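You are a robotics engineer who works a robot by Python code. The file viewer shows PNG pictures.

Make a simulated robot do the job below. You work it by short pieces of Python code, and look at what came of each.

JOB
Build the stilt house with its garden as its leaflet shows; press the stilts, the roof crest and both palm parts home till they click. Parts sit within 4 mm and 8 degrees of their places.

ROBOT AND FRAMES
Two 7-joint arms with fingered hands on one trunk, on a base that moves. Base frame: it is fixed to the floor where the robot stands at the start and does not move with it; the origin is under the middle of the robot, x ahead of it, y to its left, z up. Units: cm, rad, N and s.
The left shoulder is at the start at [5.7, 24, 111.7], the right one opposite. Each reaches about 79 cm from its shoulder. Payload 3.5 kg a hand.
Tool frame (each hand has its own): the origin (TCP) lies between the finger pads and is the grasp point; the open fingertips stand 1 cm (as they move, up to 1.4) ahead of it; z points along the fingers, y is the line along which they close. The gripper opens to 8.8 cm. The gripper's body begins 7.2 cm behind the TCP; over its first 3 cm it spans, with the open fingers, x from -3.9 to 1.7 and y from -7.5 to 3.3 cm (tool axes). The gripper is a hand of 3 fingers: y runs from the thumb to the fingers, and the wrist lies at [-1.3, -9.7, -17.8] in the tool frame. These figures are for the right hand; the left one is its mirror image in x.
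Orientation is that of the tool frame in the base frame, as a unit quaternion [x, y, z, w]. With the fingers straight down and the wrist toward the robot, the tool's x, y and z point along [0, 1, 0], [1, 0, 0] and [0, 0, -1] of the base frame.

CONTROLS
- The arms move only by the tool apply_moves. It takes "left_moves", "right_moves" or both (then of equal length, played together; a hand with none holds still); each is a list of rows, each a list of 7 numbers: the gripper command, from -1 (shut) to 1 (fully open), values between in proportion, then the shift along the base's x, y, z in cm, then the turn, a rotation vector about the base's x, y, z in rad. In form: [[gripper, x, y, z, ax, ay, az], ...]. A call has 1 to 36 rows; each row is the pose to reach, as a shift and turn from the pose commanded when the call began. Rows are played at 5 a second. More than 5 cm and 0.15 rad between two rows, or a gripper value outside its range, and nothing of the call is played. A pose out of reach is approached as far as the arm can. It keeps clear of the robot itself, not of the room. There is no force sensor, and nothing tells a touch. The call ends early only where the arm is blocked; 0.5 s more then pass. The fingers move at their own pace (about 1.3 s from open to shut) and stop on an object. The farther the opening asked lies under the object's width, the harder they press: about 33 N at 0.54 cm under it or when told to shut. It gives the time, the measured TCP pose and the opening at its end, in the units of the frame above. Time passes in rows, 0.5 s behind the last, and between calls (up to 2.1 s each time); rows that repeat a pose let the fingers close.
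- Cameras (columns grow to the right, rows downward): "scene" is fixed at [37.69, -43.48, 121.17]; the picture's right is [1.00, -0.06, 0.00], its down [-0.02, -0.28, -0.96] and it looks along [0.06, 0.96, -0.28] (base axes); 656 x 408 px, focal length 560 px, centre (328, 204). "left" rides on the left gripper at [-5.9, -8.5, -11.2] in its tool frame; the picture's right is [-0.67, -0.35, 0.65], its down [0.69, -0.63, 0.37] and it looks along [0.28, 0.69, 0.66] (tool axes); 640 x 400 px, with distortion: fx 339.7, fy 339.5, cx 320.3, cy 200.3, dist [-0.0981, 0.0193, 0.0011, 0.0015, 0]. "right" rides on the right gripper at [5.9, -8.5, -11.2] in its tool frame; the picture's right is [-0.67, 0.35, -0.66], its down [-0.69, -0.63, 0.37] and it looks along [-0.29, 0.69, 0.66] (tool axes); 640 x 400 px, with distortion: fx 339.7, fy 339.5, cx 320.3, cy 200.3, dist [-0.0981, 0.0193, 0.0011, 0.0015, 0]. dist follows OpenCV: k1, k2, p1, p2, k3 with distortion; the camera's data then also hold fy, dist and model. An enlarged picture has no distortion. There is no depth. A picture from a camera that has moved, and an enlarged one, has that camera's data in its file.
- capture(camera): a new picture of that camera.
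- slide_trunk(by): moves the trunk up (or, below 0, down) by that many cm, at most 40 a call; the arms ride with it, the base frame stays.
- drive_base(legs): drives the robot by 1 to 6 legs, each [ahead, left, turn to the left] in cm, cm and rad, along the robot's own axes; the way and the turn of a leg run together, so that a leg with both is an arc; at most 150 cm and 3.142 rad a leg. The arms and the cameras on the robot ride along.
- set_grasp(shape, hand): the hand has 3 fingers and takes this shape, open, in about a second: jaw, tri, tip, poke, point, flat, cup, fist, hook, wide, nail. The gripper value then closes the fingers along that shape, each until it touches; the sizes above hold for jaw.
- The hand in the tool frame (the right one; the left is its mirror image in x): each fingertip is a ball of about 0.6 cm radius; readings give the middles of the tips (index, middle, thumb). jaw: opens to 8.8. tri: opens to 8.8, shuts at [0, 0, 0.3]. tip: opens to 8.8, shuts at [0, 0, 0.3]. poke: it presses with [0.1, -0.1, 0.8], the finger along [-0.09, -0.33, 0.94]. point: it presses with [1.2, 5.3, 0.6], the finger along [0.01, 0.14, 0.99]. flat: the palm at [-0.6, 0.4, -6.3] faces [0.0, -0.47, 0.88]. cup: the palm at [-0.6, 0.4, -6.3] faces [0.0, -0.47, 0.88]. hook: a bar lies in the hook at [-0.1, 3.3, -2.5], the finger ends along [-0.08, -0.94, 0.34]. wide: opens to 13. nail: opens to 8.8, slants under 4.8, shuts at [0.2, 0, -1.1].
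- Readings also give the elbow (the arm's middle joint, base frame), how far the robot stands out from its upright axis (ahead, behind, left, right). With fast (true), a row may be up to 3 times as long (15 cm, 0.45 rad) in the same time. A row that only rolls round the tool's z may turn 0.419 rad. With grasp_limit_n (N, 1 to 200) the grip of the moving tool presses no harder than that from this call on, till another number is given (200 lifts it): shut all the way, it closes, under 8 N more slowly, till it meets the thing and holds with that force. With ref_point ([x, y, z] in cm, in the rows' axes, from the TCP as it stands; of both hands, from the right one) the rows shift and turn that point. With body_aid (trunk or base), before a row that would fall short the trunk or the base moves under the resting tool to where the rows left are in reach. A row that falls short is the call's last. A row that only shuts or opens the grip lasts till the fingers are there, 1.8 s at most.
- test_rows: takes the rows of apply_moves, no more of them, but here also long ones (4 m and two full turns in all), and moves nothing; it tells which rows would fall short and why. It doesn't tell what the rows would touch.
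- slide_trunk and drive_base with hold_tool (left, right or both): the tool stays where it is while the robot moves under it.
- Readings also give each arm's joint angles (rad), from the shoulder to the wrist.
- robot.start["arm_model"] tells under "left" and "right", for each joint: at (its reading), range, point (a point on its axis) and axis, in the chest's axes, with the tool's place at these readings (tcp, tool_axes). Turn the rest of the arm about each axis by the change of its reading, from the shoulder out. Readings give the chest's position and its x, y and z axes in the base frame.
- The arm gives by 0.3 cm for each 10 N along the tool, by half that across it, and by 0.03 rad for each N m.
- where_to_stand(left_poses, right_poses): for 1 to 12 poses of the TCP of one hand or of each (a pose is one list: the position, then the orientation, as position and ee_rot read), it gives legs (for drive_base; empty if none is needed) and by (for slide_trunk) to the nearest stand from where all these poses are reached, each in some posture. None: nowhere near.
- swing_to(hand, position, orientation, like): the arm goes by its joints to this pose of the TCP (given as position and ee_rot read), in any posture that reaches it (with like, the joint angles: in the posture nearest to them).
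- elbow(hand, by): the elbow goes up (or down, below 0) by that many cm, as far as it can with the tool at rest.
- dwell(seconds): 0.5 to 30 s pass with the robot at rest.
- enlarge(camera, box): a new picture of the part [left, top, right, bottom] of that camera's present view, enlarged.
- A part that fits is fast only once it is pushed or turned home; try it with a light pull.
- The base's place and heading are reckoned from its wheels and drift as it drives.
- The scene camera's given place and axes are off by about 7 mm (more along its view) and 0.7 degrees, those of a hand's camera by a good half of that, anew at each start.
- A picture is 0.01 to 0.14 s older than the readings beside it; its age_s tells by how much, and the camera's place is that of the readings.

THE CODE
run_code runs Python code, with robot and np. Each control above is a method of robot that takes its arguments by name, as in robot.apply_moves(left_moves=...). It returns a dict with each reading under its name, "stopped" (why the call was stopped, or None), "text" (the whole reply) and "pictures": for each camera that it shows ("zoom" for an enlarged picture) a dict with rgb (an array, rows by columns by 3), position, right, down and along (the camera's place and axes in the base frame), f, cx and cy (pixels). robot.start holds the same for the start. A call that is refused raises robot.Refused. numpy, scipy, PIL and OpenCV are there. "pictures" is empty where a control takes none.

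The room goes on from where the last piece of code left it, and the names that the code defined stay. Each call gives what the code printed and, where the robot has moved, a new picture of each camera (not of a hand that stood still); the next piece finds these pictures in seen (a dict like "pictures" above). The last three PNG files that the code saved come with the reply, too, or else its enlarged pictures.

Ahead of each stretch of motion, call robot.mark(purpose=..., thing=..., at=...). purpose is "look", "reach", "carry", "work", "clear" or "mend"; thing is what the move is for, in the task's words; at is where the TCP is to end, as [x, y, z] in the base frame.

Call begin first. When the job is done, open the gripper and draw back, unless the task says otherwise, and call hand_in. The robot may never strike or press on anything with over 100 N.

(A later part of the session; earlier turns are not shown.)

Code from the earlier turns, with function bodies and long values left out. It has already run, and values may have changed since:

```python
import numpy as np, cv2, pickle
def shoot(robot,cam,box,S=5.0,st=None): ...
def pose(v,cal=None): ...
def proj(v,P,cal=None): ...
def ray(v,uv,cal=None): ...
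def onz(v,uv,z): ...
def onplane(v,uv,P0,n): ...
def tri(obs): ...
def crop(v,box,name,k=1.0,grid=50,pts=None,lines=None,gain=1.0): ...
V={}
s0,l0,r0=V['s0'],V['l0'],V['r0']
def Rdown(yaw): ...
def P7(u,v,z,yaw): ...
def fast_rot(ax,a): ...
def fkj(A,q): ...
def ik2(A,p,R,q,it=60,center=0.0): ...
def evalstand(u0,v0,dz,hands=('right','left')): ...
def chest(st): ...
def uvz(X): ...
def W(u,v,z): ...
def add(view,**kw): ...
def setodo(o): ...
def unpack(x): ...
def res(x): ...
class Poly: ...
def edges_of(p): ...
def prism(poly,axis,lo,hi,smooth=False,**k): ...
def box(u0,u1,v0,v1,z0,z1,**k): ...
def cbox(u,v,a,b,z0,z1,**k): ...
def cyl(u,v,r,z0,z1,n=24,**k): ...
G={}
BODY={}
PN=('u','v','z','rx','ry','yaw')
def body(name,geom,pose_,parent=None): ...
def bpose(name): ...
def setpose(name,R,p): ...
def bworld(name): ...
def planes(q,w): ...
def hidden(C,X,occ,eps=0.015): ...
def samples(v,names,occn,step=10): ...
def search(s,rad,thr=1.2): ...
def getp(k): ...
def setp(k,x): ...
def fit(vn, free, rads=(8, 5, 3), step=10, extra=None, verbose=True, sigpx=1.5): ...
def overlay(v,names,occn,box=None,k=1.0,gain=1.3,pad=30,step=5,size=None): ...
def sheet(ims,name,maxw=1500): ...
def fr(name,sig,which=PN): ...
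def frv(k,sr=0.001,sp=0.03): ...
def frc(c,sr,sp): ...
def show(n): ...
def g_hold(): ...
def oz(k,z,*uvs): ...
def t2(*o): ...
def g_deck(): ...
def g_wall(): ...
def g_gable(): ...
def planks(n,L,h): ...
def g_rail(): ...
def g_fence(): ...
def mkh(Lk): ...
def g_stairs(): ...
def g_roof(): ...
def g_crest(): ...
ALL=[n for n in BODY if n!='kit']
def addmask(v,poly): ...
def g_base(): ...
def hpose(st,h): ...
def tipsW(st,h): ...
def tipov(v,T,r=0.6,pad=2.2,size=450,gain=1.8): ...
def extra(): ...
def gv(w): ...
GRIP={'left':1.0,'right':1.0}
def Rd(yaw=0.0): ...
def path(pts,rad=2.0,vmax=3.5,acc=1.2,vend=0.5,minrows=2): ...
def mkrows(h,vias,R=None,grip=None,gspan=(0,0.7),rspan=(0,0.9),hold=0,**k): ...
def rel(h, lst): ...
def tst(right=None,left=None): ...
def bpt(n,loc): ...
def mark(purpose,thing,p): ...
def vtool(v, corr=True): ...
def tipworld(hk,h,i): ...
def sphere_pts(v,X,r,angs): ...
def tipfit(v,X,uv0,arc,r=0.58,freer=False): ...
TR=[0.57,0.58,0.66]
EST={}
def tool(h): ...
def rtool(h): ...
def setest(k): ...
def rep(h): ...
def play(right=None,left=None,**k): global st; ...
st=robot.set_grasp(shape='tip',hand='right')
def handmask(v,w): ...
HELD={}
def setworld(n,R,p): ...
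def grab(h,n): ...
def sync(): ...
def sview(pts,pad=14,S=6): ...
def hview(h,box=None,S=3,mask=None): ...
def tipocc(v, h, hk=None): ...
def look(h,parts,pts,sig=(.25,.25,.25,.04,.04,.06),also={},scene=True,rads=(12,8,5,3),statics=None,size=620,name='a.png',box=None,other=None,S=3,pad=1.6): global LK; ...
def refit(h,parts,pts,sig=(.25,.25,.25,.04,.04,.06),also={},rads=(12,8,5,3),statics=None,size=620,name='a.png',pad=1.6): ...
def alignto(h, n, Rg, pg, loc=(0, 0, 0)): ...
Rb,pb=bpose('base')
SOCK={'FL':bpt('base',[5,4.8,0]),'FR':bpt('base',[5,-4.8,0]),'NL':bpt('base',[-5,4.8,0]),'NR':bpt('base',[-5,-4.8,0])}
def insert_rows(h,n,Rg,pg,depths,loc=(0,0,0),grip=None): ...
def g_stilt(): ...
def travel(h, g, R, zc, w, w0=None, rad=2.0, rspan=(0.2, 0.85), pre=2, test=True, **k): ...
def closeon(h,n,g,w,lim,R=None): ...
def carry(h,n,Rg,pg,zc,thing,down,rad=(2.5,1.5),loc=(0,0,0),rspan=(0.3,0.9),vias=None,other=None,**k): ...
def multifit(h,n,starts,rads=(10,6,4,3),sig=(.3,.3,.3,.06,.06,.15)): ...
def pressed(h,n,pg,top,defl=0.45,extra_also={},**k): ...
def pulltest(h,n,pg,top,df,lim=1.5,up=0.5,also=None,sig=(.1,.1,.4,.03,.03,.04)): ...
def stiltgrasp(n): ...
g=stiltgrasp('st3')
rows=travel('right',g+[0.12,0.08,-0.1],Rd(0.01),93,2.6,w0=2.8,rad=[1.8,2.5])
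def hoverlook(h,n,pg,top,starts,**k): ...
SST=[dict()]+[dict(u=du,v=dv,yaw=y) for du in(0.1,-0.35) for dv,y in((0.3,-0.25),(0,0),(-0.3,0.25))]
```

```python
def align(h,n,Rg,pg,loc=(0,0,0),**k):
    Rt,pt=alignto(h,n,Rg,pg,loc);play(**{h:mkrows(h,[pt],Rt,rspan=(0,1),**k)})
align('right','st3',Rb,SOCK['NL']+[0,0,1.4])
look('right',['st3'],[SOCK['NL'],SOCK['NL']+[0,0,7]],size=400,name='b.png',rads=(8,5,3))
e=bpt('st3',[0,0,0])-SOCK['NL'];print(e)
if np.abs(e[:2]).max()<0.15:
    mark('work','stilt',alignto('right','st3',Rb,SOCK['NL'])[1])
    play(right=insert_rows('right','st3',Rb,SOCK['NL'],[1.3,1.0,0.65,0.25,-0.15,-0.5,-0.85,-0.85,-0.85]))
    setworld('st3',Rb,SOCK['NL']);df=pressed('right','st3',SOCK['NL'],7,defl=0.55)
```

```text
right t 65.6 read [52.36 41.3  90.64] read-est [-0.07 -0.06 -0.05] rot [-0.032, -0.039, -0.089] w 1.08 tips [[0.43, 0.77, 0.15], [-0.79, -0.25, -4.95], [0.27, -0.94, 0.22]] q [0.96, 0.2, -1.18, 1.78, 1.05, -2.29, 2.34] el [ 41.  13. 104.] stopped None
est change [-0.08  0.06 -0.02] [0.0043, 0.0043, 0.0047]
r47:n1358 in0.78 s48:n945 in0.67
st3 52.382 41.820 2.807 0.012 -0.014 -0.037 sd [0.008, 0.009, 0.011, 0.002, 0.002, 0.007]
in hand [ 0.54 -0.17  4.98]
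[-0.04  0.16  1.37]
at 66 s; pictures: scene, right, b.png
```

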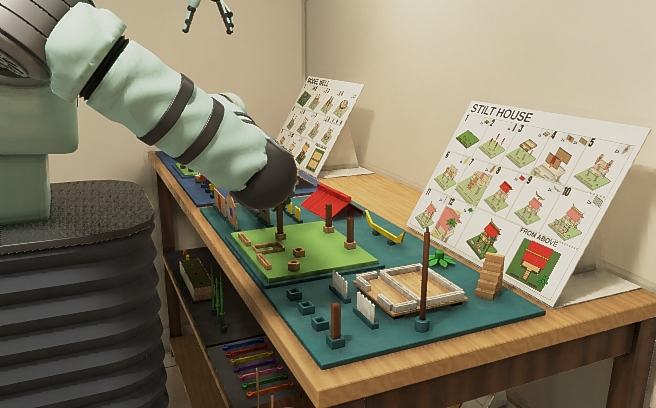

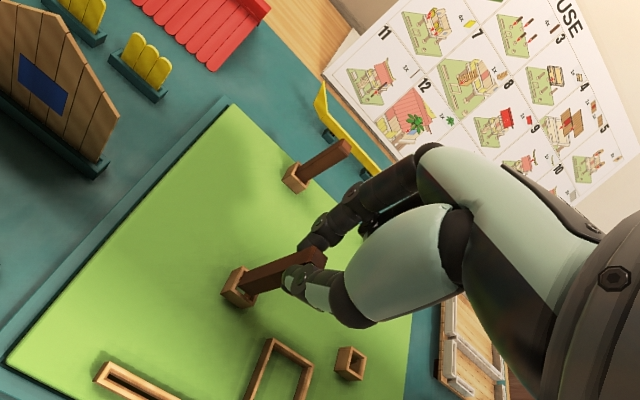

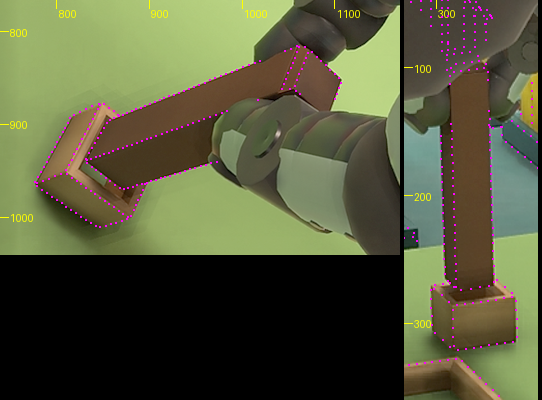

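```python
mark('work','stilt',alignto('right','st3',Rb,SOCK['NL'])[1])
play(right=insert_rows('right','st3',Rb,SOCK['NL'],[1.35,1.25,1.0,0.65,0.25,-0.15,-0.5,-0.85,-0.85,-0.85]))
setworld('st3',Rb,SOCK['NL']);df=pressed('right','st3',SOCK['NL'],7,defl=0.55)
```

```text
right t 67.7 read [52.53 41.29 88.89] read-est [ 0.06 -0.04  0.44] rot [-0.042, -0.024, -0.056] w 1.17 tips [[0.43, 0.74, 0.23], [-0.79, -0.25, -4.95], [0.41, -0.93, 0.17]] q [0.97, 0.21, -1.22, 1.74, 1.0, -2.17, 2.27] el [ 40.  13. 105.] stopped None
est change [ 0.02  0.05 -0.17] [0.0018, -0.0025, -0.005]
r49:n1140 in0.82 s50:n936 in0.62
st3 52.419 41.672 1.421 -0.003 0.003 -0.035 sd [0.014, 0.013, 0.01, 0.003, 0.003, 0.008]
deflection [0.02 0.05 0.37]
at 68 s; pictures: scene, right, b.png
```

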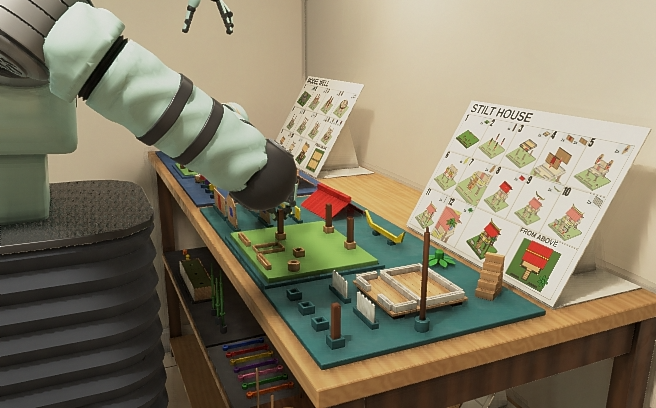

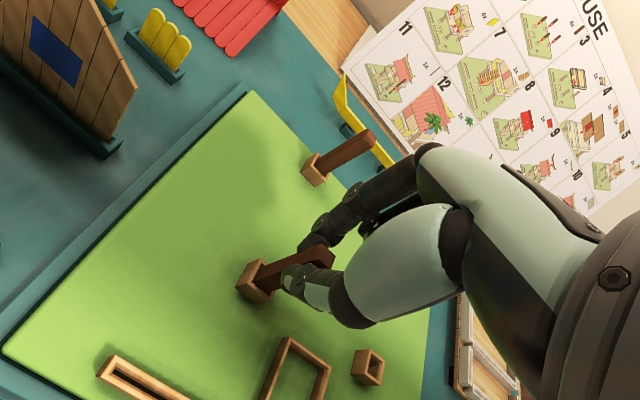

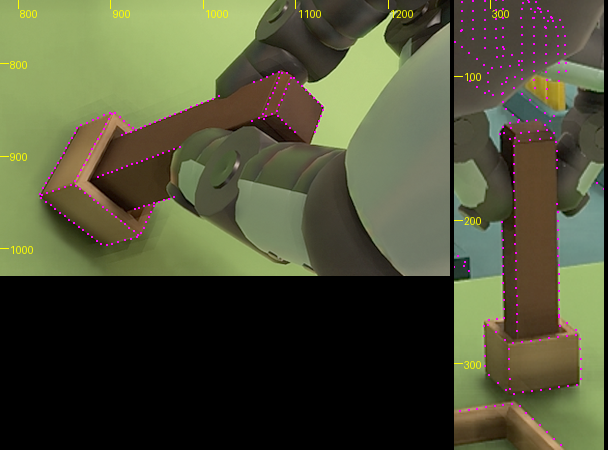

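```python
play(right=rel('right',[(-1,0,0,0),(-1,0,0,-0.15),(-1,0,0,-0.35),(-1,0,0,-0.45),(-1,0,0,-0.45)]),grasp_limit_n=30)
df=pressed('right','st3',SOCK['NL'],7,defl=0.7)
```

```text
right t 69.0 read [52.46 41.32 88.57] read-est [-0.01 -0.01  0.57] rot [-0.041, -0.028, -0.055] w 0.95 tips [[0.1, 0.69, 0.14], [-0.79, -0.25, -4.95], [0.28, -0.8, 0.12]] q [0.96, 0.22, -1.22, 1.74, 0.98, -2.16, 2.26] el [ 40.  13. 104.] stopped None
est change [-0.05  0.1  -0.14] [0.003, -0.0046, -0.0015]
r51:n1146 in0.82 s52:n915 in0.63
st3 52.418 41.671 1.420 0.003 0.001 -0.040 sd [0.014, 0.013, 0.01, 0.003, 0.003, 0.008]
deflection [-0.05  0.11  0.56]
at 69 s; pictures: scene, b.png
```

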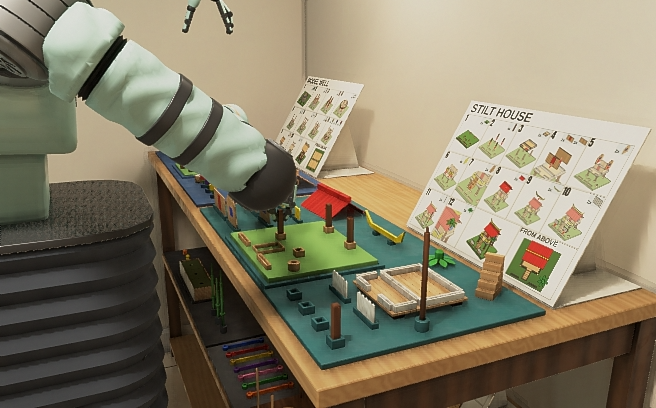

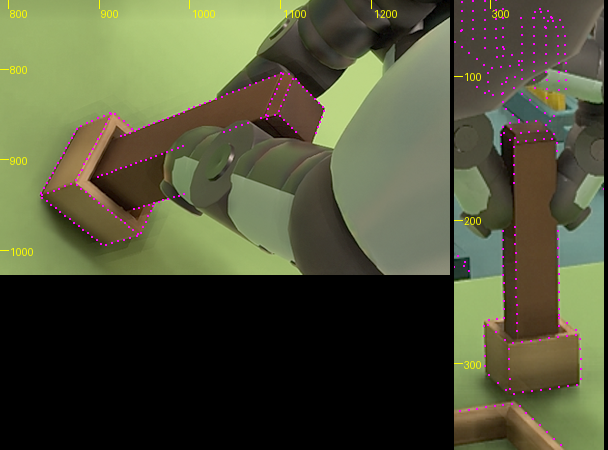

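```python
pulltest('right','st3',SOCK['NL'],7,0.58,up=0.6)
multifit('right','st3',[dict(),dict(z=0.25),dict(z=0.45)],sig=(.1,.1,.2,.03,.03,.04))
```

```text
right t 69.7 read [52.47 41.41 88.74] read-est [0.   0.08 0.16] rot [-0.041, -0.021, -0.053] w 0.91 tips [[0.1, 0.69, 0.14], [-0.79, -0.25, -4.95], [0.28, -0.8, 0.12]] q [0.96, 0.21, -1.22, 1.74, 0.99, -2.18, 2.27] el [ 40.  13. 104.] stopped None
right t 71.1 read [52.49 41.25 89.23] read-est [ 0.02 -0.07  0.05] rot [-0.043, -0.022, -0.057] w 0.88 tips [[0.12, 0.88, 0.28], [-0.77, -0.26, -4.51], [0.11, -1.14, 0.22]] q [0.96, 0.21, -1.2, 1.75, 1.01, -2.2, 2.27] el [ 40.  13. 104.] stopped None
est change [-0.   -0.05 -0.04] [-0.0002, -0.0011, -0.0053]
r53:n1174 in0.81 s54:n928 in0.62
st3 52.422 41.674 1.416 0.003 0.000 -0.035 sd [0.013, 0.013, 0.01, 0.003, 0.003, 0.007]
best 0.73 st3 52.422 41.677 1.414 0.003 0.000 -0.036
at 71 s; pictures: scene, right, b.png
```

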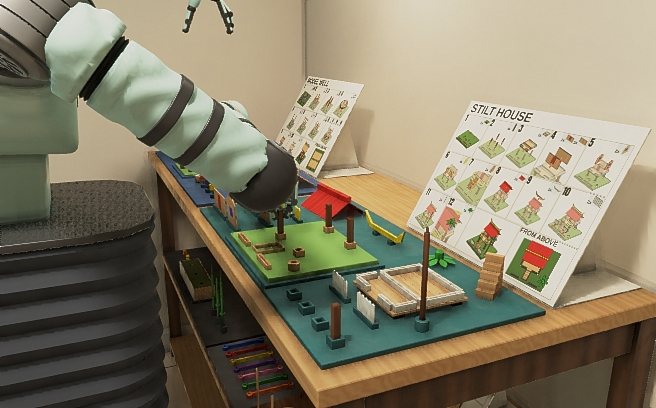

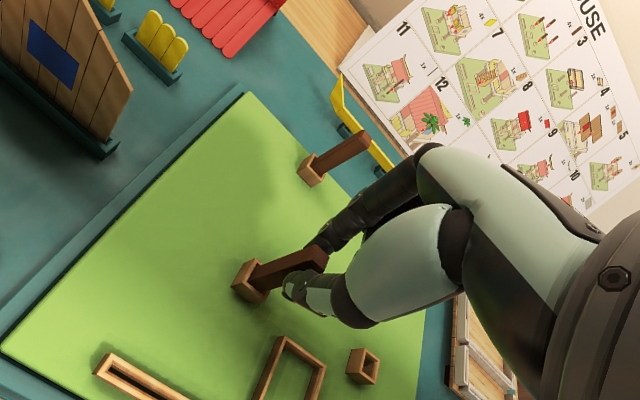

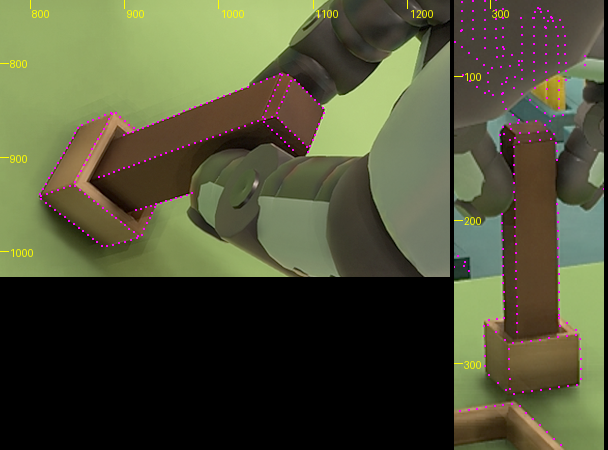

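```python
g=stiltgrasp('st4')
rows=travel('right',g+[0.08,0.03,-0.08],Rd(0.01),92.8,2.6,w0=2.8,rad=[1.6,2.5]);print(len(rows))
mark('reach','stilt',g);play(right=rows,grasp_limit_n=14)
look('right',['st4'],[bpt('st4',[0,0,0]),bpt('st4',[0,0,6])],sig=(.05,.05,0,.01,.01,.02),size=400)
print(stiltgrasp('st4')-EST['right'][1])
```

```text
19
right t 76.4 read [46.84  4.32 87.82] read-est [ 0.08 -0.05 -0.06] rot [-0.002, 0.003, 0.01] w 2.66 tips [[0.03, 1.96, 0.25], [-0.72, -0.33, -3.98], [-0.01, -2.13, 0.26]] q [0.32, 1.48, -0.89, 2.32, 0.64, -1.07, 1.65] el [ 21. -17. 118.] stopped None
est change [-0.12 -0.04 -0.05] [-0.0022, 0.0032, -0.0023]
r55:n2136 in0.90 s56:n666 in0.86
st4 46.758 4.343 0.000 -0.001 0.001 0.005 sd [0.009, 0.01, 0.0, 0.002, 0.002, 0.006]
[0.05 0.02 0.13]
at 76 s; pictures: scene, right, a.png
```

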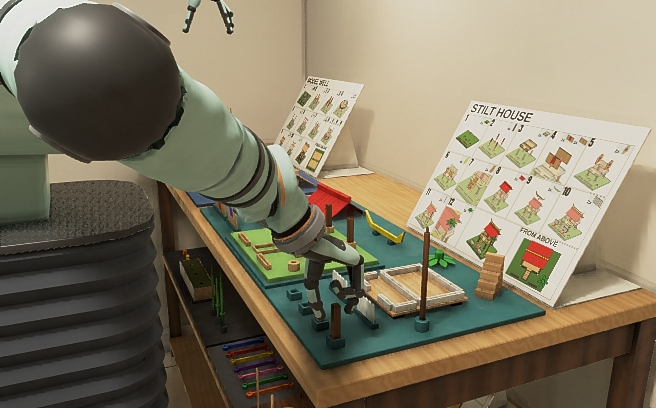

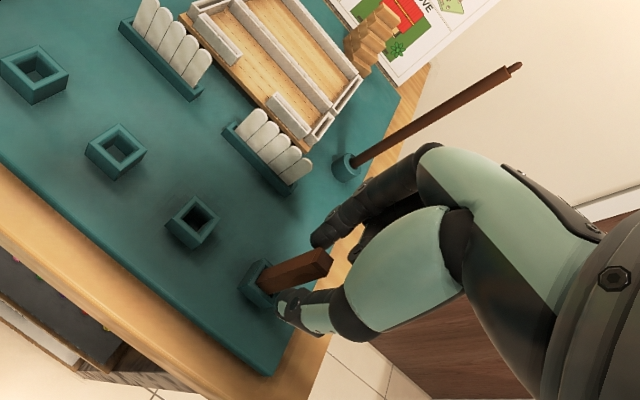

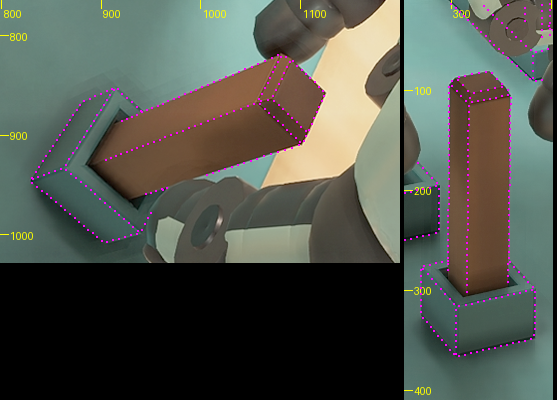

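```python
V['rA']=V['r55'];V['rB']=V['r43'];V['rC']=V['r45']
closeon('right','st4',stiltgrasp('st4'),2.3,14)
carry('right','st4',Rb,SOCK['NR']+[0,0,1.6],92.8,'stilt',1.6,rad=(2.3,1.4))
hoverlook('right','st4',SOCK['NR'],8,SST)
```

```text
right t 78.6 read [46.91  4.3  87.97] read-est [ 0.23 -0.04  0.01] rot [-0.002, 0.003, 0.01] w 0.59 tips [[0.08, 0.86, 0.34], [-0.7, -0.27, -4.38], [0.03, -0.7, 0.11]] q [0.32, 1.48, -0.88, 2.32, 0.65, -1.07, 1.65] el [ 21. -17. 118.] stopped None
right t 81.8 read [52.49 31.93 91.02] read-est [ 0.14 -0.12  0.03] rot [-0.001, -0.006, 0.008] w 0.01 tips [[0.2, -0.07, 0.23], [-0.69, -0.23, -4.93], [-0.5, 0.04, -0.01]] q [0.87, 0.54, -1.11, 2.07, 1.02, -2.08, 2.11] el [ 39.   2. 105.] stopped None
est change [0.16 0.08 0.01] [-0.0002, -0.0074, 0.0044]
r57:n1278 in0.81 s58:n854 in0.47
st4 52.645 32.310 2.988 0.041 -0.013 0.037 sd [0.018, 0.018, 0.025, 0.029, 0.012, 0.025]
in hand [0.18 0.11 5.16]
best 0.17 st4 52.136 32.359 2.967 0.058 -0.002 0.013
est change [ 0. -0. -0.] [0.0004, 0.0, 0.0001]
r57:n1301 in0.81 s58:n858 in0.46
st4 52.139 32.361 2.967 0.059 -0.001 0.008 sd [0.014, 0.011, 0.019, 0.003, 0.005, 0.017]
in hand [ 0.23 -0.4   5.17]
goal [52.44 32.05 84.29] is [52.15 32.35 85.83]
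at 82 s; pictures: scene, right, b.png
```

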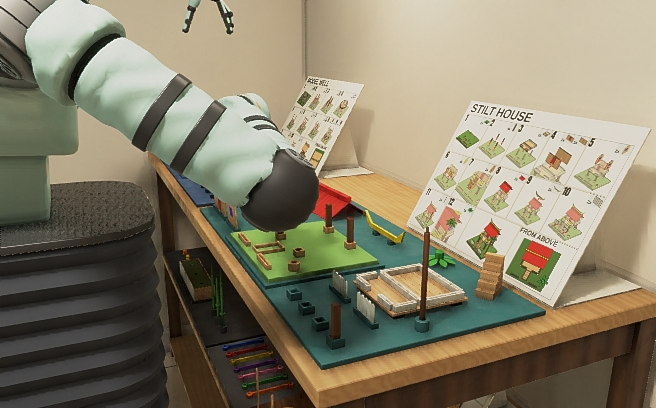

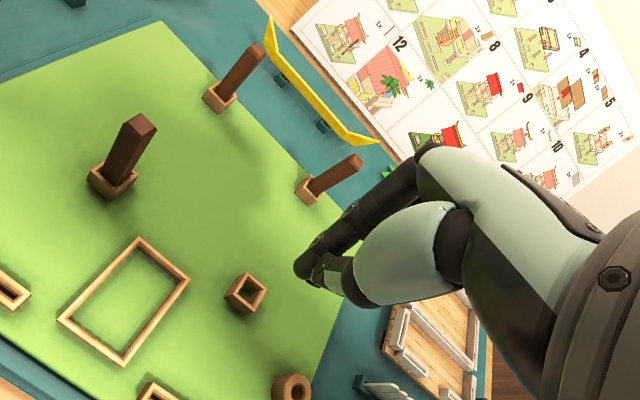

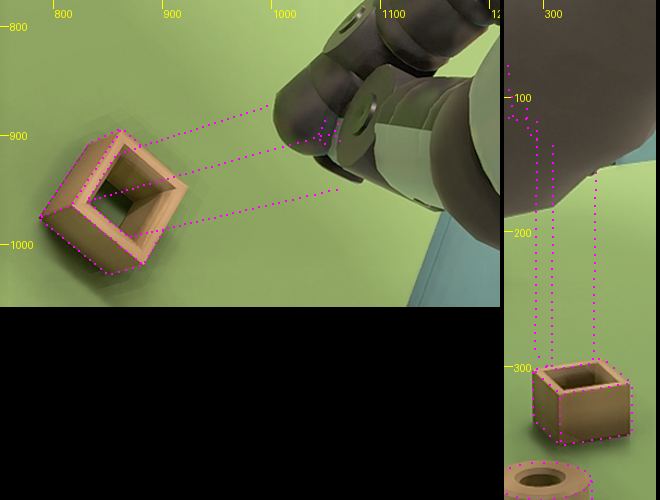

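```python
HELD.pop('right',None)
for a,b in zip(PN,[46.758,4.343,0,0,0,0]): G['st4.'+a]=b
k=sview([bpt('st4',[0,0,0]),bpt('st4',[0,0,6])]);LK=[k]
a=overlay(V[k],['st4','h4'],ALL,size=600,gain=1.5,pad=60)
b=overlay(s0,['st4','h4'],ALL,size=600,gain=1.5,pad=60)
sheet([a,b],'a.png')
```

```text
at 82 s; pictures: a.png
```

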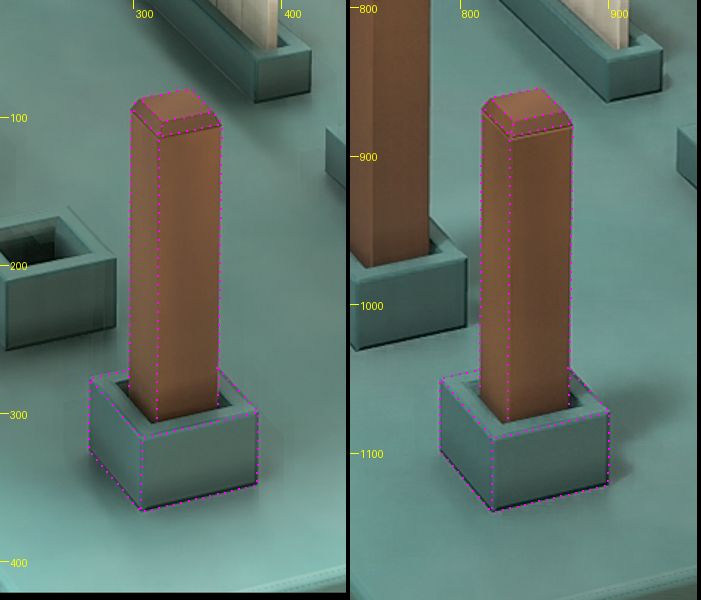

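```python
def stiltgrasp(n): return bpt(n,[0,0,4.6])+[-0.06,0,0.3]
g=stiltgrasp('st4');p0=EST['right'][1]
rows=mkrows('right',[[p0[0],p0[1],92.3],[g[0]+0.12,g[1],92.3],g+[0.12,0.05,0]],Rd(0.01),gv(2.6),rad=[1.0,2.2]);print(len(rows))
mark('mend','stilt',g);play(right=rows,grasp_limit_n=6)
look('right',['st4'],[bpt('st4',[0,0,0]),bpt('st4',[0,0,6])],sig=(.05,.05,0,.01,.01,.02),size=500)
print(stiltgrasp('st4')-EST['right'][1])
for i,arc,arcs in((0,(80,230),(100,200)),(2,(170,280),(-20,80))):
    X=tipworld(LK[0],'right',i);a=tipfit(V[LK[0]],X,None,arc,TR[i]);b=tipfit(V[LK[1]],X,None,arcs,TR[i])
    Y,e=tri([(V[LK[0]],a[0]),(V[LK[1]],b[0])]);print(i,uvz(X),uvz(Y),np.round(e,2),round(a[2],2),round(b[2],2))
```

```text
14
right t 85.0 read [46.85  4.31 87.88] read-est [ 0.03 -0.07  0.12] rot [0.007, 0.0, 0.008] w 2.67 tips [[-0.01, 1.89, 0.23], [-0.69, -0.29, -3.88], [-0.08, -1.91, 0.18]] q [0.32, 1.49, -0.88, 2.32, 0.64, -1.06, 1.65] el [ 21. -17. 118.] stopped None
est change [-0.14 -0.04  0.05] [0.0065, 0.0016, -0.0018]
r60:n2145 in0.91 s61:n671 in0.85
st4 46.756 4.348 0.000 -0.000 0.001 0.004 sd [0.009, 0.01, 0.0, 0.002, 0.002, 0.006]
[ 0.03 -0.   -0.06]
0 [48.56  4.35 87.59] [48.58  4.4  87.47] [0. 0.] 0.2 0.07
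2 [44.76  4.25 87.65] [44.71  4.36 87.58] [0.01 0.01] 0.43 0.13
at 85 s; pictures: scene, right, a.png
```

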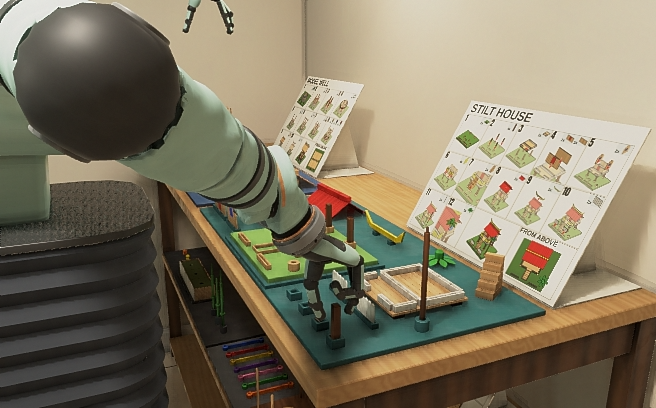

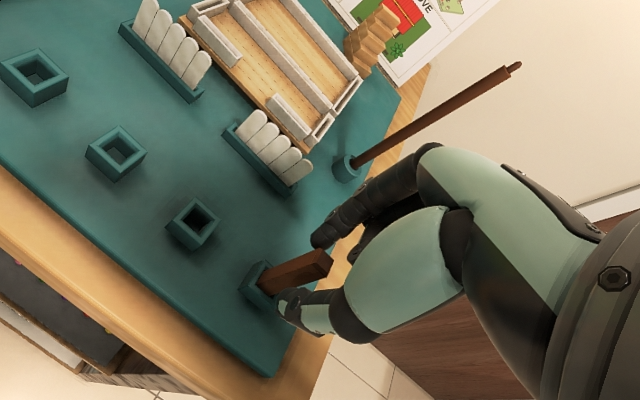

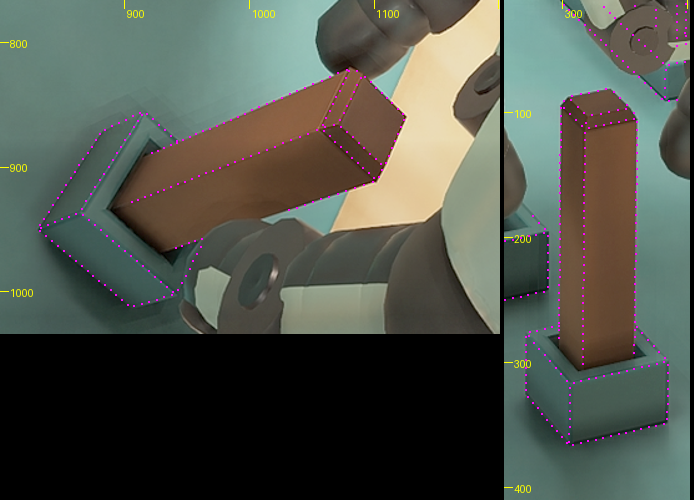

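```python
closeon('right','st4',stiltgrasp('st4')+[0.03,0,0],2.3,6)
play(right=rel('right',[(-1,0,0,0.3),(-1,0,0,0.8),(-1,0,0,1.4),(-1,0,0,2.0)]))
sync();look('right',['st4'],[bpt('h4',[0,0,0]),bpt('st4',[0,0,6])],size=500,name='b.png')
```

```text
right t 87.5 read [47.07  4.19 87.83] read-est [ 0.34 -0.16  0.07] rot [0.004, 0.001, 0.007] w 0.56 tips [[0.12, 0.9, 0.48], [-0.71, -0.35, -4.43], [0.08, -0.86, 0.15]] q [0.32, 1.49, -0.88, 2.32, 0.64, -1.05, 1.64] el [ 21. -17. 118.] stopped None
right t 88.7 read [47.1   4.2  89.82] read-est [ 0.36 -0.14  0.06] rot [0.004, 0.001, 0.007] w 0.56 tips [[0.12, 0.9, 0.48], [-0.74, -0.2, -4.88], [0.08, -0.86, 0.15]] q [0.34, 1.54, -0.86, 2.36, 0.7, -1.07, 1.65] el [ 21. -18. 120.] stopped None
est change [ 0.03 -0.05  0.01] [-0.0021, -0.0001, -0.0013]
r62:n2145 in0.91 s63:n912 in0.84
st4 46.638 4.327 2.018 -0.003 0.037 0.019 sd [0.006, 0.006, 0.007, 0.001, 0.002, 0.006]
in hand [ 0.   -0.12  4.89]
at 89 s; pictures: scene, right, b.png
```

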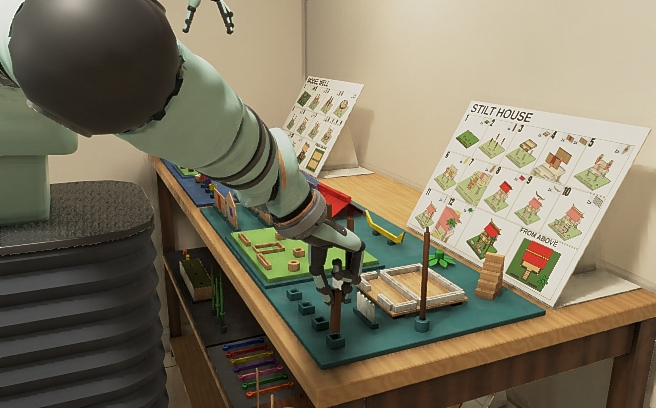

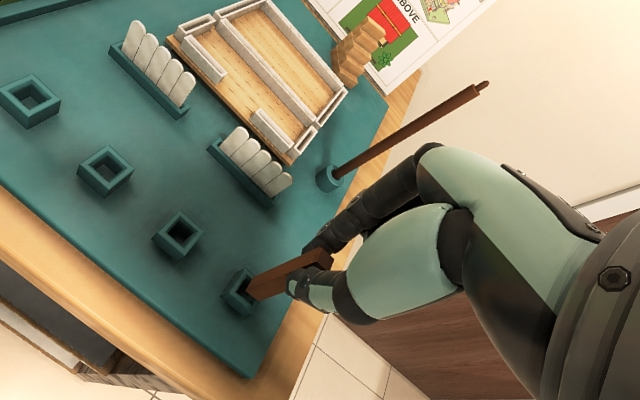

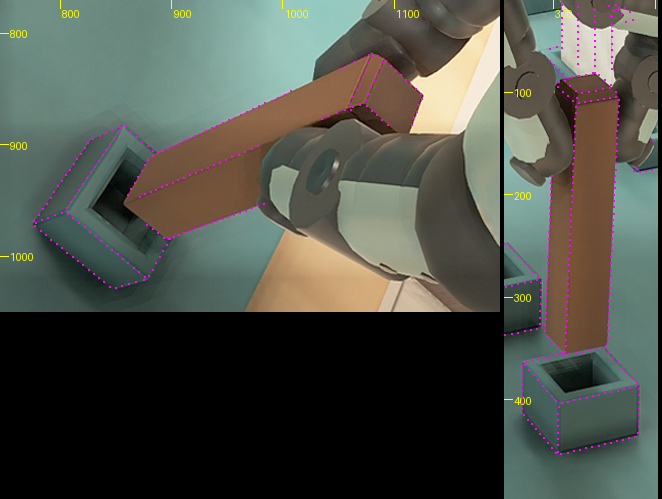

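```python
carry('right','st4',Rb,SOCK['NR']+[0,0,1.55],92.4,'stilt',1.55,rad=(1.5,1.3))
hoverlook('right','st4',SOCK['NR'],7,SST[:1])
```

```text
right t 91.8 read [52.57 32.11 90.72] read-est [ 0.18  0.1  -0.01] rot [0.008, -0.033, -0.005] w 0.56 tips [[0.12, 0.9, 0.48], [-0.74, -0.2, -4.88], [0.08, -0.86, 0.15]] q [0.85, 0.54, -1.12, 2.07, 0.97, -2.08, 2.13] el [ 39.   2. 105.] stopped None
est change [ 0.12  0.15 -0.05] [-0.0019, 0.0014, 0.0083]
r64:n1293 in0.87 s65:n797 in0.51
st4 52.459 32.208 2.979 -0.005 0.013 0.007 sd [0.007, 0.006, 0.011, 0.002, 0.002, 0.006]
in hand [ 0.01 -0.2   4.83]
best 0.77 st4 52.459 32.208 2.979 -0.005 0.013 0.007
est change [ 0. -0. -0.] [0.0003, -0.0001, 0.0001]
r64:n1292 in0.88 s65:n797 in0.51
st4 52.459 32.208 2.979 -0.005 0.013 0.007 sd [0.007, 0.006, 0.011, 0.002, 0.002, 0.006]
in hand [ 0.01 -0.2   4.83]
goal [52.44 32.05 84.29] is [52.47 32.2  85.84]
at 92 s; pictures: scene, right, b.png
```

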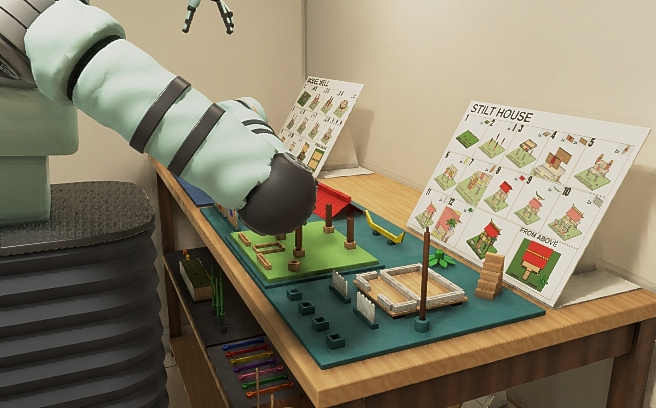

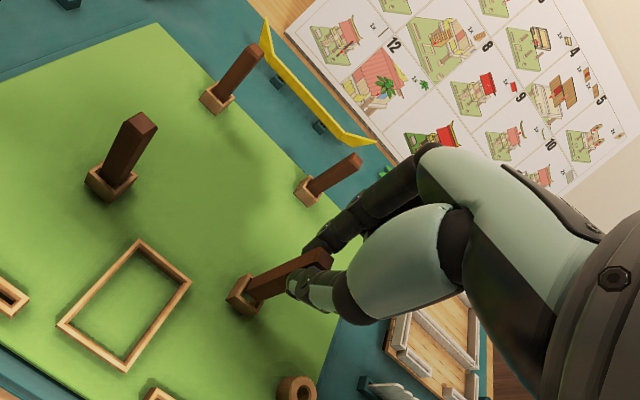

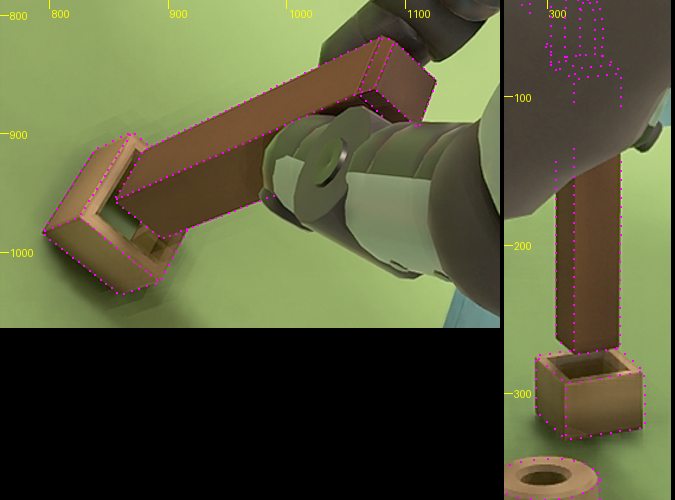

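```python
mark('work','stilt',alignto('right','st4',Rb,SOCK['NR'])[1])
play(right=insert_rows('right','st4',Rb,SOCK['NR'],[1.48,1.3,1.0,0.65,0.3,0.15]))
print(st['right_fingertips'])
play(right=rel('right',[(-1,0,0,0),(-1,0,0,-0.15),(-1,0,0,-0.45),(-1,0,0,-0.75),(-1,0,0,-1.05),(-1,0,0,-1.05),(-1,0,0,-1.05)]),grasp_limit_n=28)
setworld('st4',Rb,SOCK['NR']);df=pressed('right','st4',SOCK['NR'],7,defl=0.6)
```

```text
right t 93.5 read [52.43 31.8  89.55] read-est [ 0.02 -0.19  0.27] rot [0.012, -0.045, -0.01] w 0.56 tips [[0.12, 0.9, 0.48], [-0.74, -0.2, -4.88], [0.08, -0.86, 0.15]] q [0.83, 0.54, -1.14, 2.06, 0.91, -2.04, 2.12] el [ 38.   2. 104.] stopped None
[[0.12, 0.9, 0.48], [-0.74, -0.2, -4.88], [0.08, -0.86, 0.15]]
right t 95.0 read [52.47 31.96 88.88] read-est [ 0.06 -0.03  0.65] rot [0.011, -0.051, -0.013] w 0.38 tips [[0.1, 0.76, 0.3], [-0.74, -0.2, -4.88], [0.05, -0.8, 0.19]] q [0.83, 0.54, -1.16, 2.05, 0.88, -2.0, 2.11] el [ 38.   2. 104.] stopped None
est change [ 0.01 -0.03  0.01] [0.0039, -0.003, -0.0014]
r66:n1224 in0.85 s67:n827 in0.45
st4 52.416 32.091 1.417 0.004 0.004 0.001 sd [0.014, 0.012, 0.017, 0.003, 0.004, 0.008]
deflection [ 0.01 -0.03  0.61]
at 95 s; pictures: scene, right, b.png
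```

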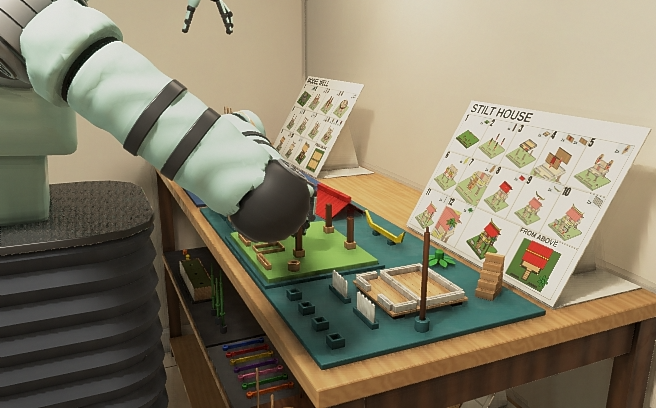

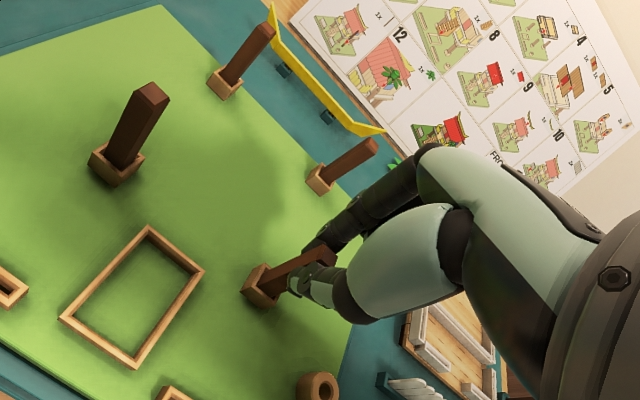

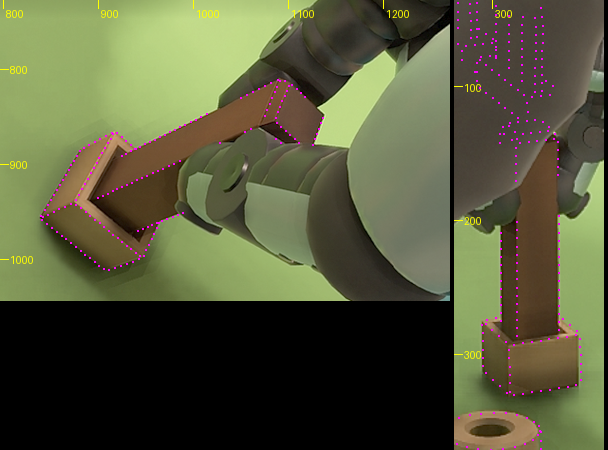

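```python
pulltest('right','st4',SOCK['NR'],7,0.62,up=0.6)
multifit('right','st4',[dict(),dict(z=0.25),dict(z=0.45)],sig=(.1,.1,.2,.03,.03,.04))
sheet([crop(s0,[930,600,1660,980],None,2,gain=2.0)],'a.png')
```

```text
right t 95.7 read [52.53 31.9  89.06] read-est [ 0.11 -0.09  0.21] rot [0.011, -0.044, -0.012] w 0.37 tips [[0.1, 0.76, 0.3], [-0.74, -0.2, -4.88], [0.05, -0.8, 0.19]] q [0.83, 0.54, -1.16, 2.05, 0.9, -2.02, 2.12] el [ 38.   2. 104.] stopped None
right t 97.2 read [52.42 31.92 89.47] read-est [ 0.01 -0.07  0.02] rot [0.012, -0.045, -0.012] w 0.36 tips [[0.0, 1.01, 0.43], [-0.73, -0.32, -4.59], [0.04, -0.97, 0.31]] q [0.83, 0.54, -1.15, 2.06, 0.91, -2.04, 2.13] el [ 38.   2. 104.] stopped None
est change [-0.04  0.02 -0.05] [0.0005, 0.0028, -0.0015]
r68:n1232 in0.86 s69:n826 in0.48
st4 52.425 32.088 1.427 -0.001 -0.004 0.002 sd [0.016, 0.013, 0.019, 0.004, 0.005, 0.007]
best 0.6 st4 52.444 32.074 1.445 -0.005 -0.010 0.001
at 97 s; pictures: scene, right, b.png, a.png
```

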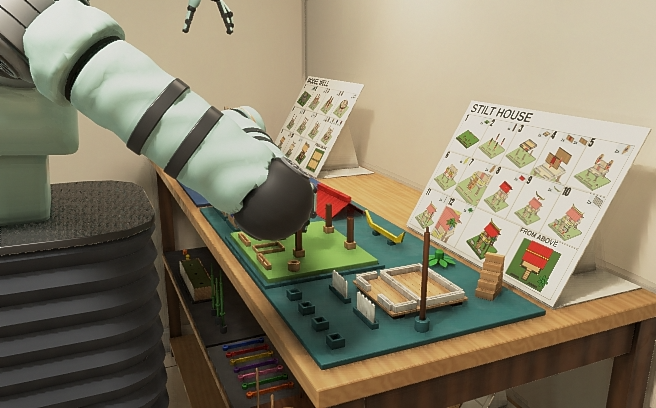

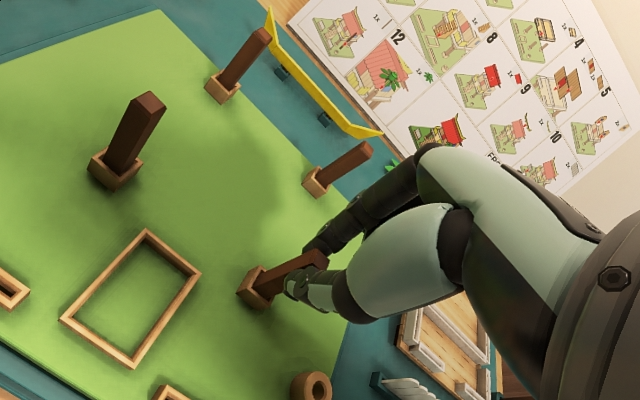

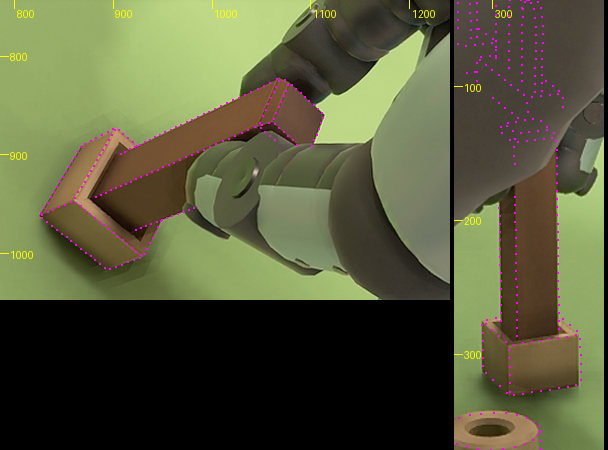

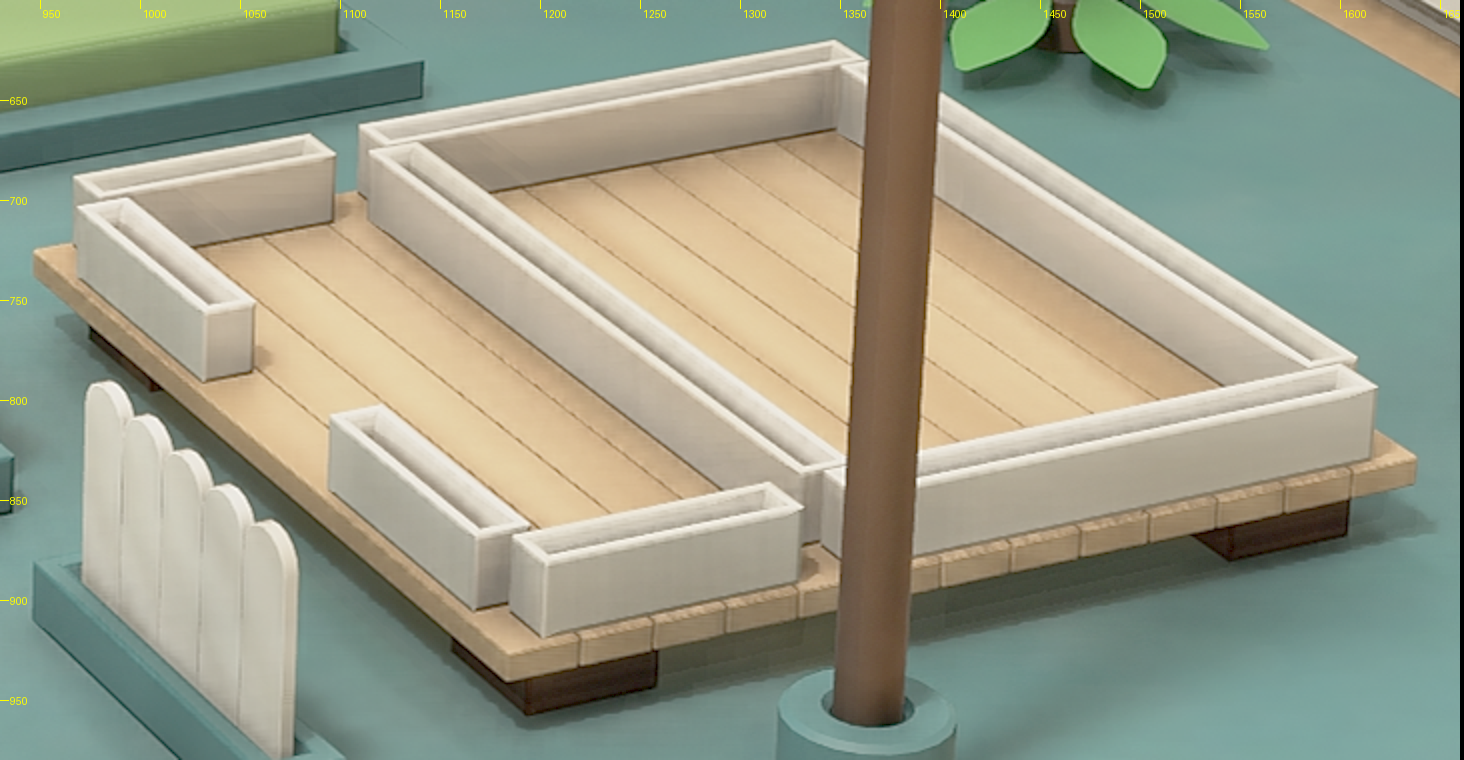

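```python
G.update(dsu=0.0,dsw=1.7,dsv=4.8,dsa=5.0,dt=0.38)
def g_deck():
    g=G;h=g['ch'];w=g['cw']
    o=[cbox(0,0,g['da'],g['db'],-g['dt'],0),cbox(g['cbu'],0,w,g['cl'],0,h),cbox(g['cmu'],0,w,g['cl'],0,h)]
    for s in(-1,1): o+=[cbox(g['cgu'],s*g['cgv'],g['cgl'],w,0,h),cbox(g['csu'],s*g['cgv'],g['crl'],w,0,h),cbox(g['cfu'],s*g['cfv'],w,g['crl'],0,h)]
    o+=[cbox(g['dsu']+a*5.0,b*4.8,g['dsw'],g['dsw'],-g['dsh']-g['dt'],-g['dt']) for a in(-1,1) for b in(-1,1)]
    return o
BODY['deck']['geom']=g_deck
fre=fr('deck',[.2,.2,.1,0,0,.01])
for k in('da','db','dt','ch','cw','cbu','cmu','cl','cgv','cgu','cgl','csu','crl','cfu','cfv','dsu','dsw','dsh'): fre[k]=(None,0.15)
oc=['deck','trunk','htr','fe1','fe2','hfe1','hfe2']
fit({k:(['deck'],oc) for k in('s0','l0','l1','r0','r3','rA','rB')},fre,rads=(8,5,3,2),step=7)
print({k:round(G[k],3) for k in fre})
sheet([overlay(s0,['deck'],oc,size=1000,gain=1.8),overlay(V['rA'],['deck'],oc,size=800,gain=1.3)],'a.png',1900)
```

```text
s0:n907 in0.92 l0:n900 in0.93 l1:n833 in0.95 r0:n443 in0.97 r3:n643 in0.95 rA:n692 in0.95 rB:n735 in0.96
{'deck.u': 63.015, 'deck.v': 12.961, 'deck.z': 1.286, 'deck.yaw': 0.0, 'da': 12.923, 'db': 12.433, 'dt': 0.424, 'ch': 0.909, 'cw': 0.756, 'cbu': 5.85, 'cmu': -1.547, 'cl': 10.538, 'cgv': 5.705, 'cgu': 2.16, 'cgl': 7.559, 'csu': -4.144, 'crl': 3.548, 'cfu': -5.945, 'cfv': 3.405, 'dsu': 0.06, 'dsw': 1.79, 'dsh': 0.855}
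at 97 s; pictures: a.png
```

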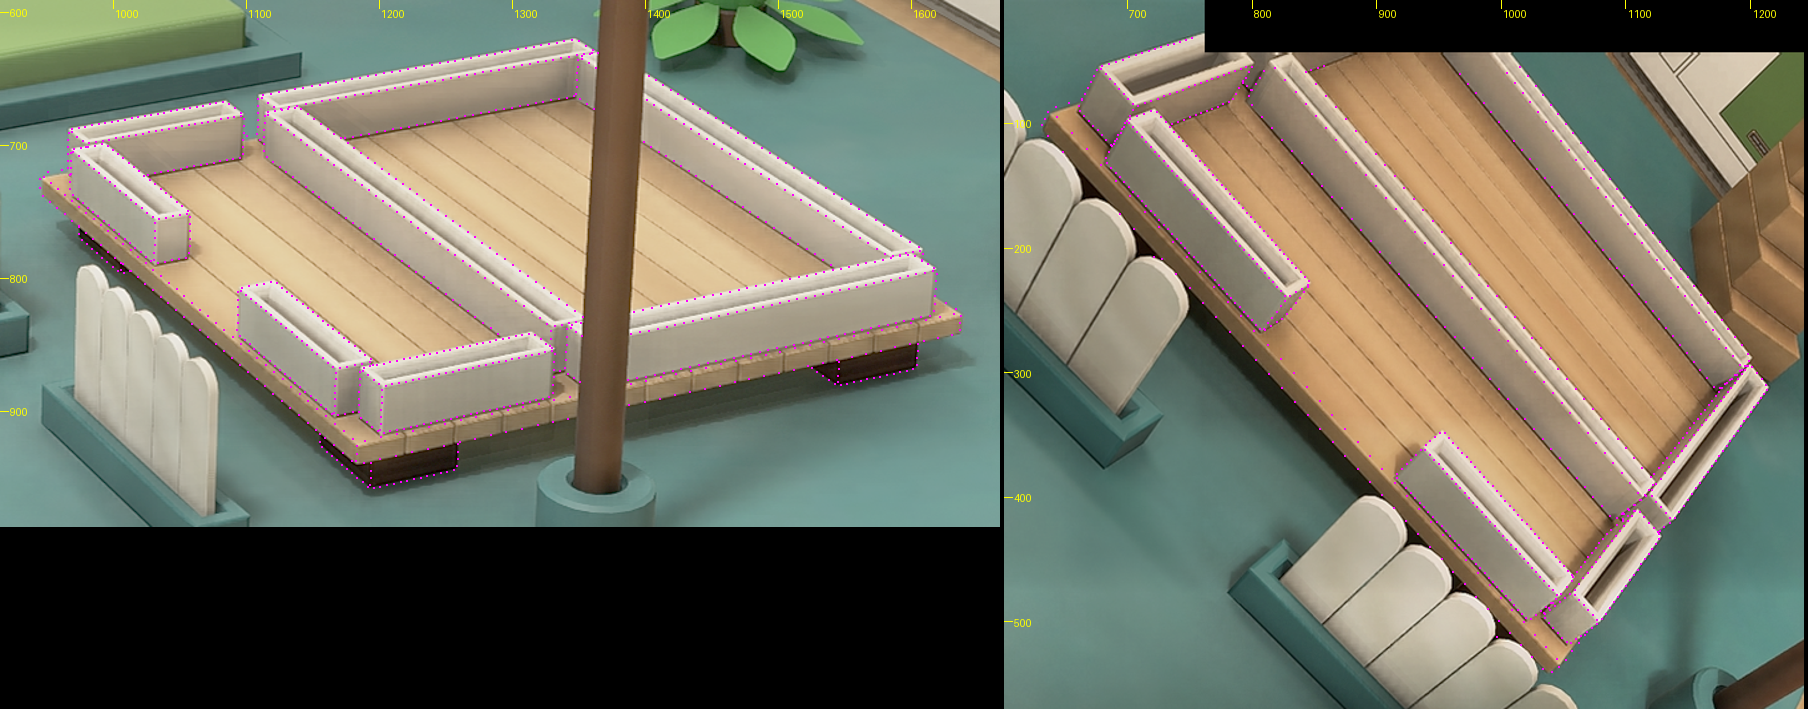

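```python
def deckgrasp(): return bpt('deck',[G['cmu'],0,0])+[0.0,0.1,0.95]
g=deckgrasp();print(g);p0=EST['right'][1]
mark('reach','deck',g)
head=rel('right',[(gv(2.8),0,0,0)]);GRIP['right']=gv(2.8)
rows=head+mkrows('right',[[p0[0],p0[1],92.8],[g[0]-1,g[1]+1.5,92.3]],Rd(0),1.0,rad=1.6,gspan=(0.4,1),vend=1.0)
tst(right=rows);play(right=rows,grasp_limit_n=10)
st=robot.set_grasp(shape='jaw',hand='right');GRIP['right']=1.0
rows=mkrows('right',[g+[0,0,4],g+[0,0,0.25]],Rd(0),gv(2.4),rad=2,gspan=(0,0.6),vmax=1.6);print(len(rows))
play(right=rows)
DP=lambda:[bpt('deck',[a*6.4,b*6.2,0]) for a in(-1,1) for b in(-1,1)]
look('right',['deck'],DP(),sig=(.05,.05,0,0,0,.005),size=700,box=[0,0,480,400])
print(deckgrasp()-EST['right'][1])
```

```text
[61.47 13.05 85.1 ]
test: every row is in reach
right fingertips at the last pose, as now bent (base frame): [[52.6, 35.1, 92.0], [51.6, 34.0, 96.9], [50.6, 34.5, 92.1]]
right t 101.1 read [60.61 14.41 92.33] read-est [ 0.14 -0.14  0.03] rot [-0.003, 0.001, -0.007] w 7.69 tips [[0.03, 4.86, 0.24], [-0.81, -0.34, -4.02], [0.02, -4.88, 0.05]] q [0.77, 1.02, -0.9, 1.99, 1.03, -1.49, 1.56] el [ 34. -10. 111.] stopped None
6
right t 104.0 read [61.41 12.88 85.42] read-est [-0.07 -0.16  0.07] rot [-0.003, 0.001, -0.009] w 2.3 tips [[0.47, 1.8, 0.39], [-0.87, 1.81, 0.39], [-0.03, -1.82, 0.29]] q [0.69, 0.96, -0.95, 1.83, 0.84, -1.28, 1.47] el [ 33.  -9. 109.] stopped None
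est change [ 0.03 -0.08  0.05] [-0.0001, 0.0033, -0.012]
r70:n1361 in0.63 s71:n1243 in0.90
deck 63.028 12.951 1.286 0.000 0.000 -0.002 sd [0.002, 0.003, 0.0, 0.0, 0.0, 0.0]
[-0.    0.11 -0.31]
at 104 s; pictures: scene, right, a.png
```

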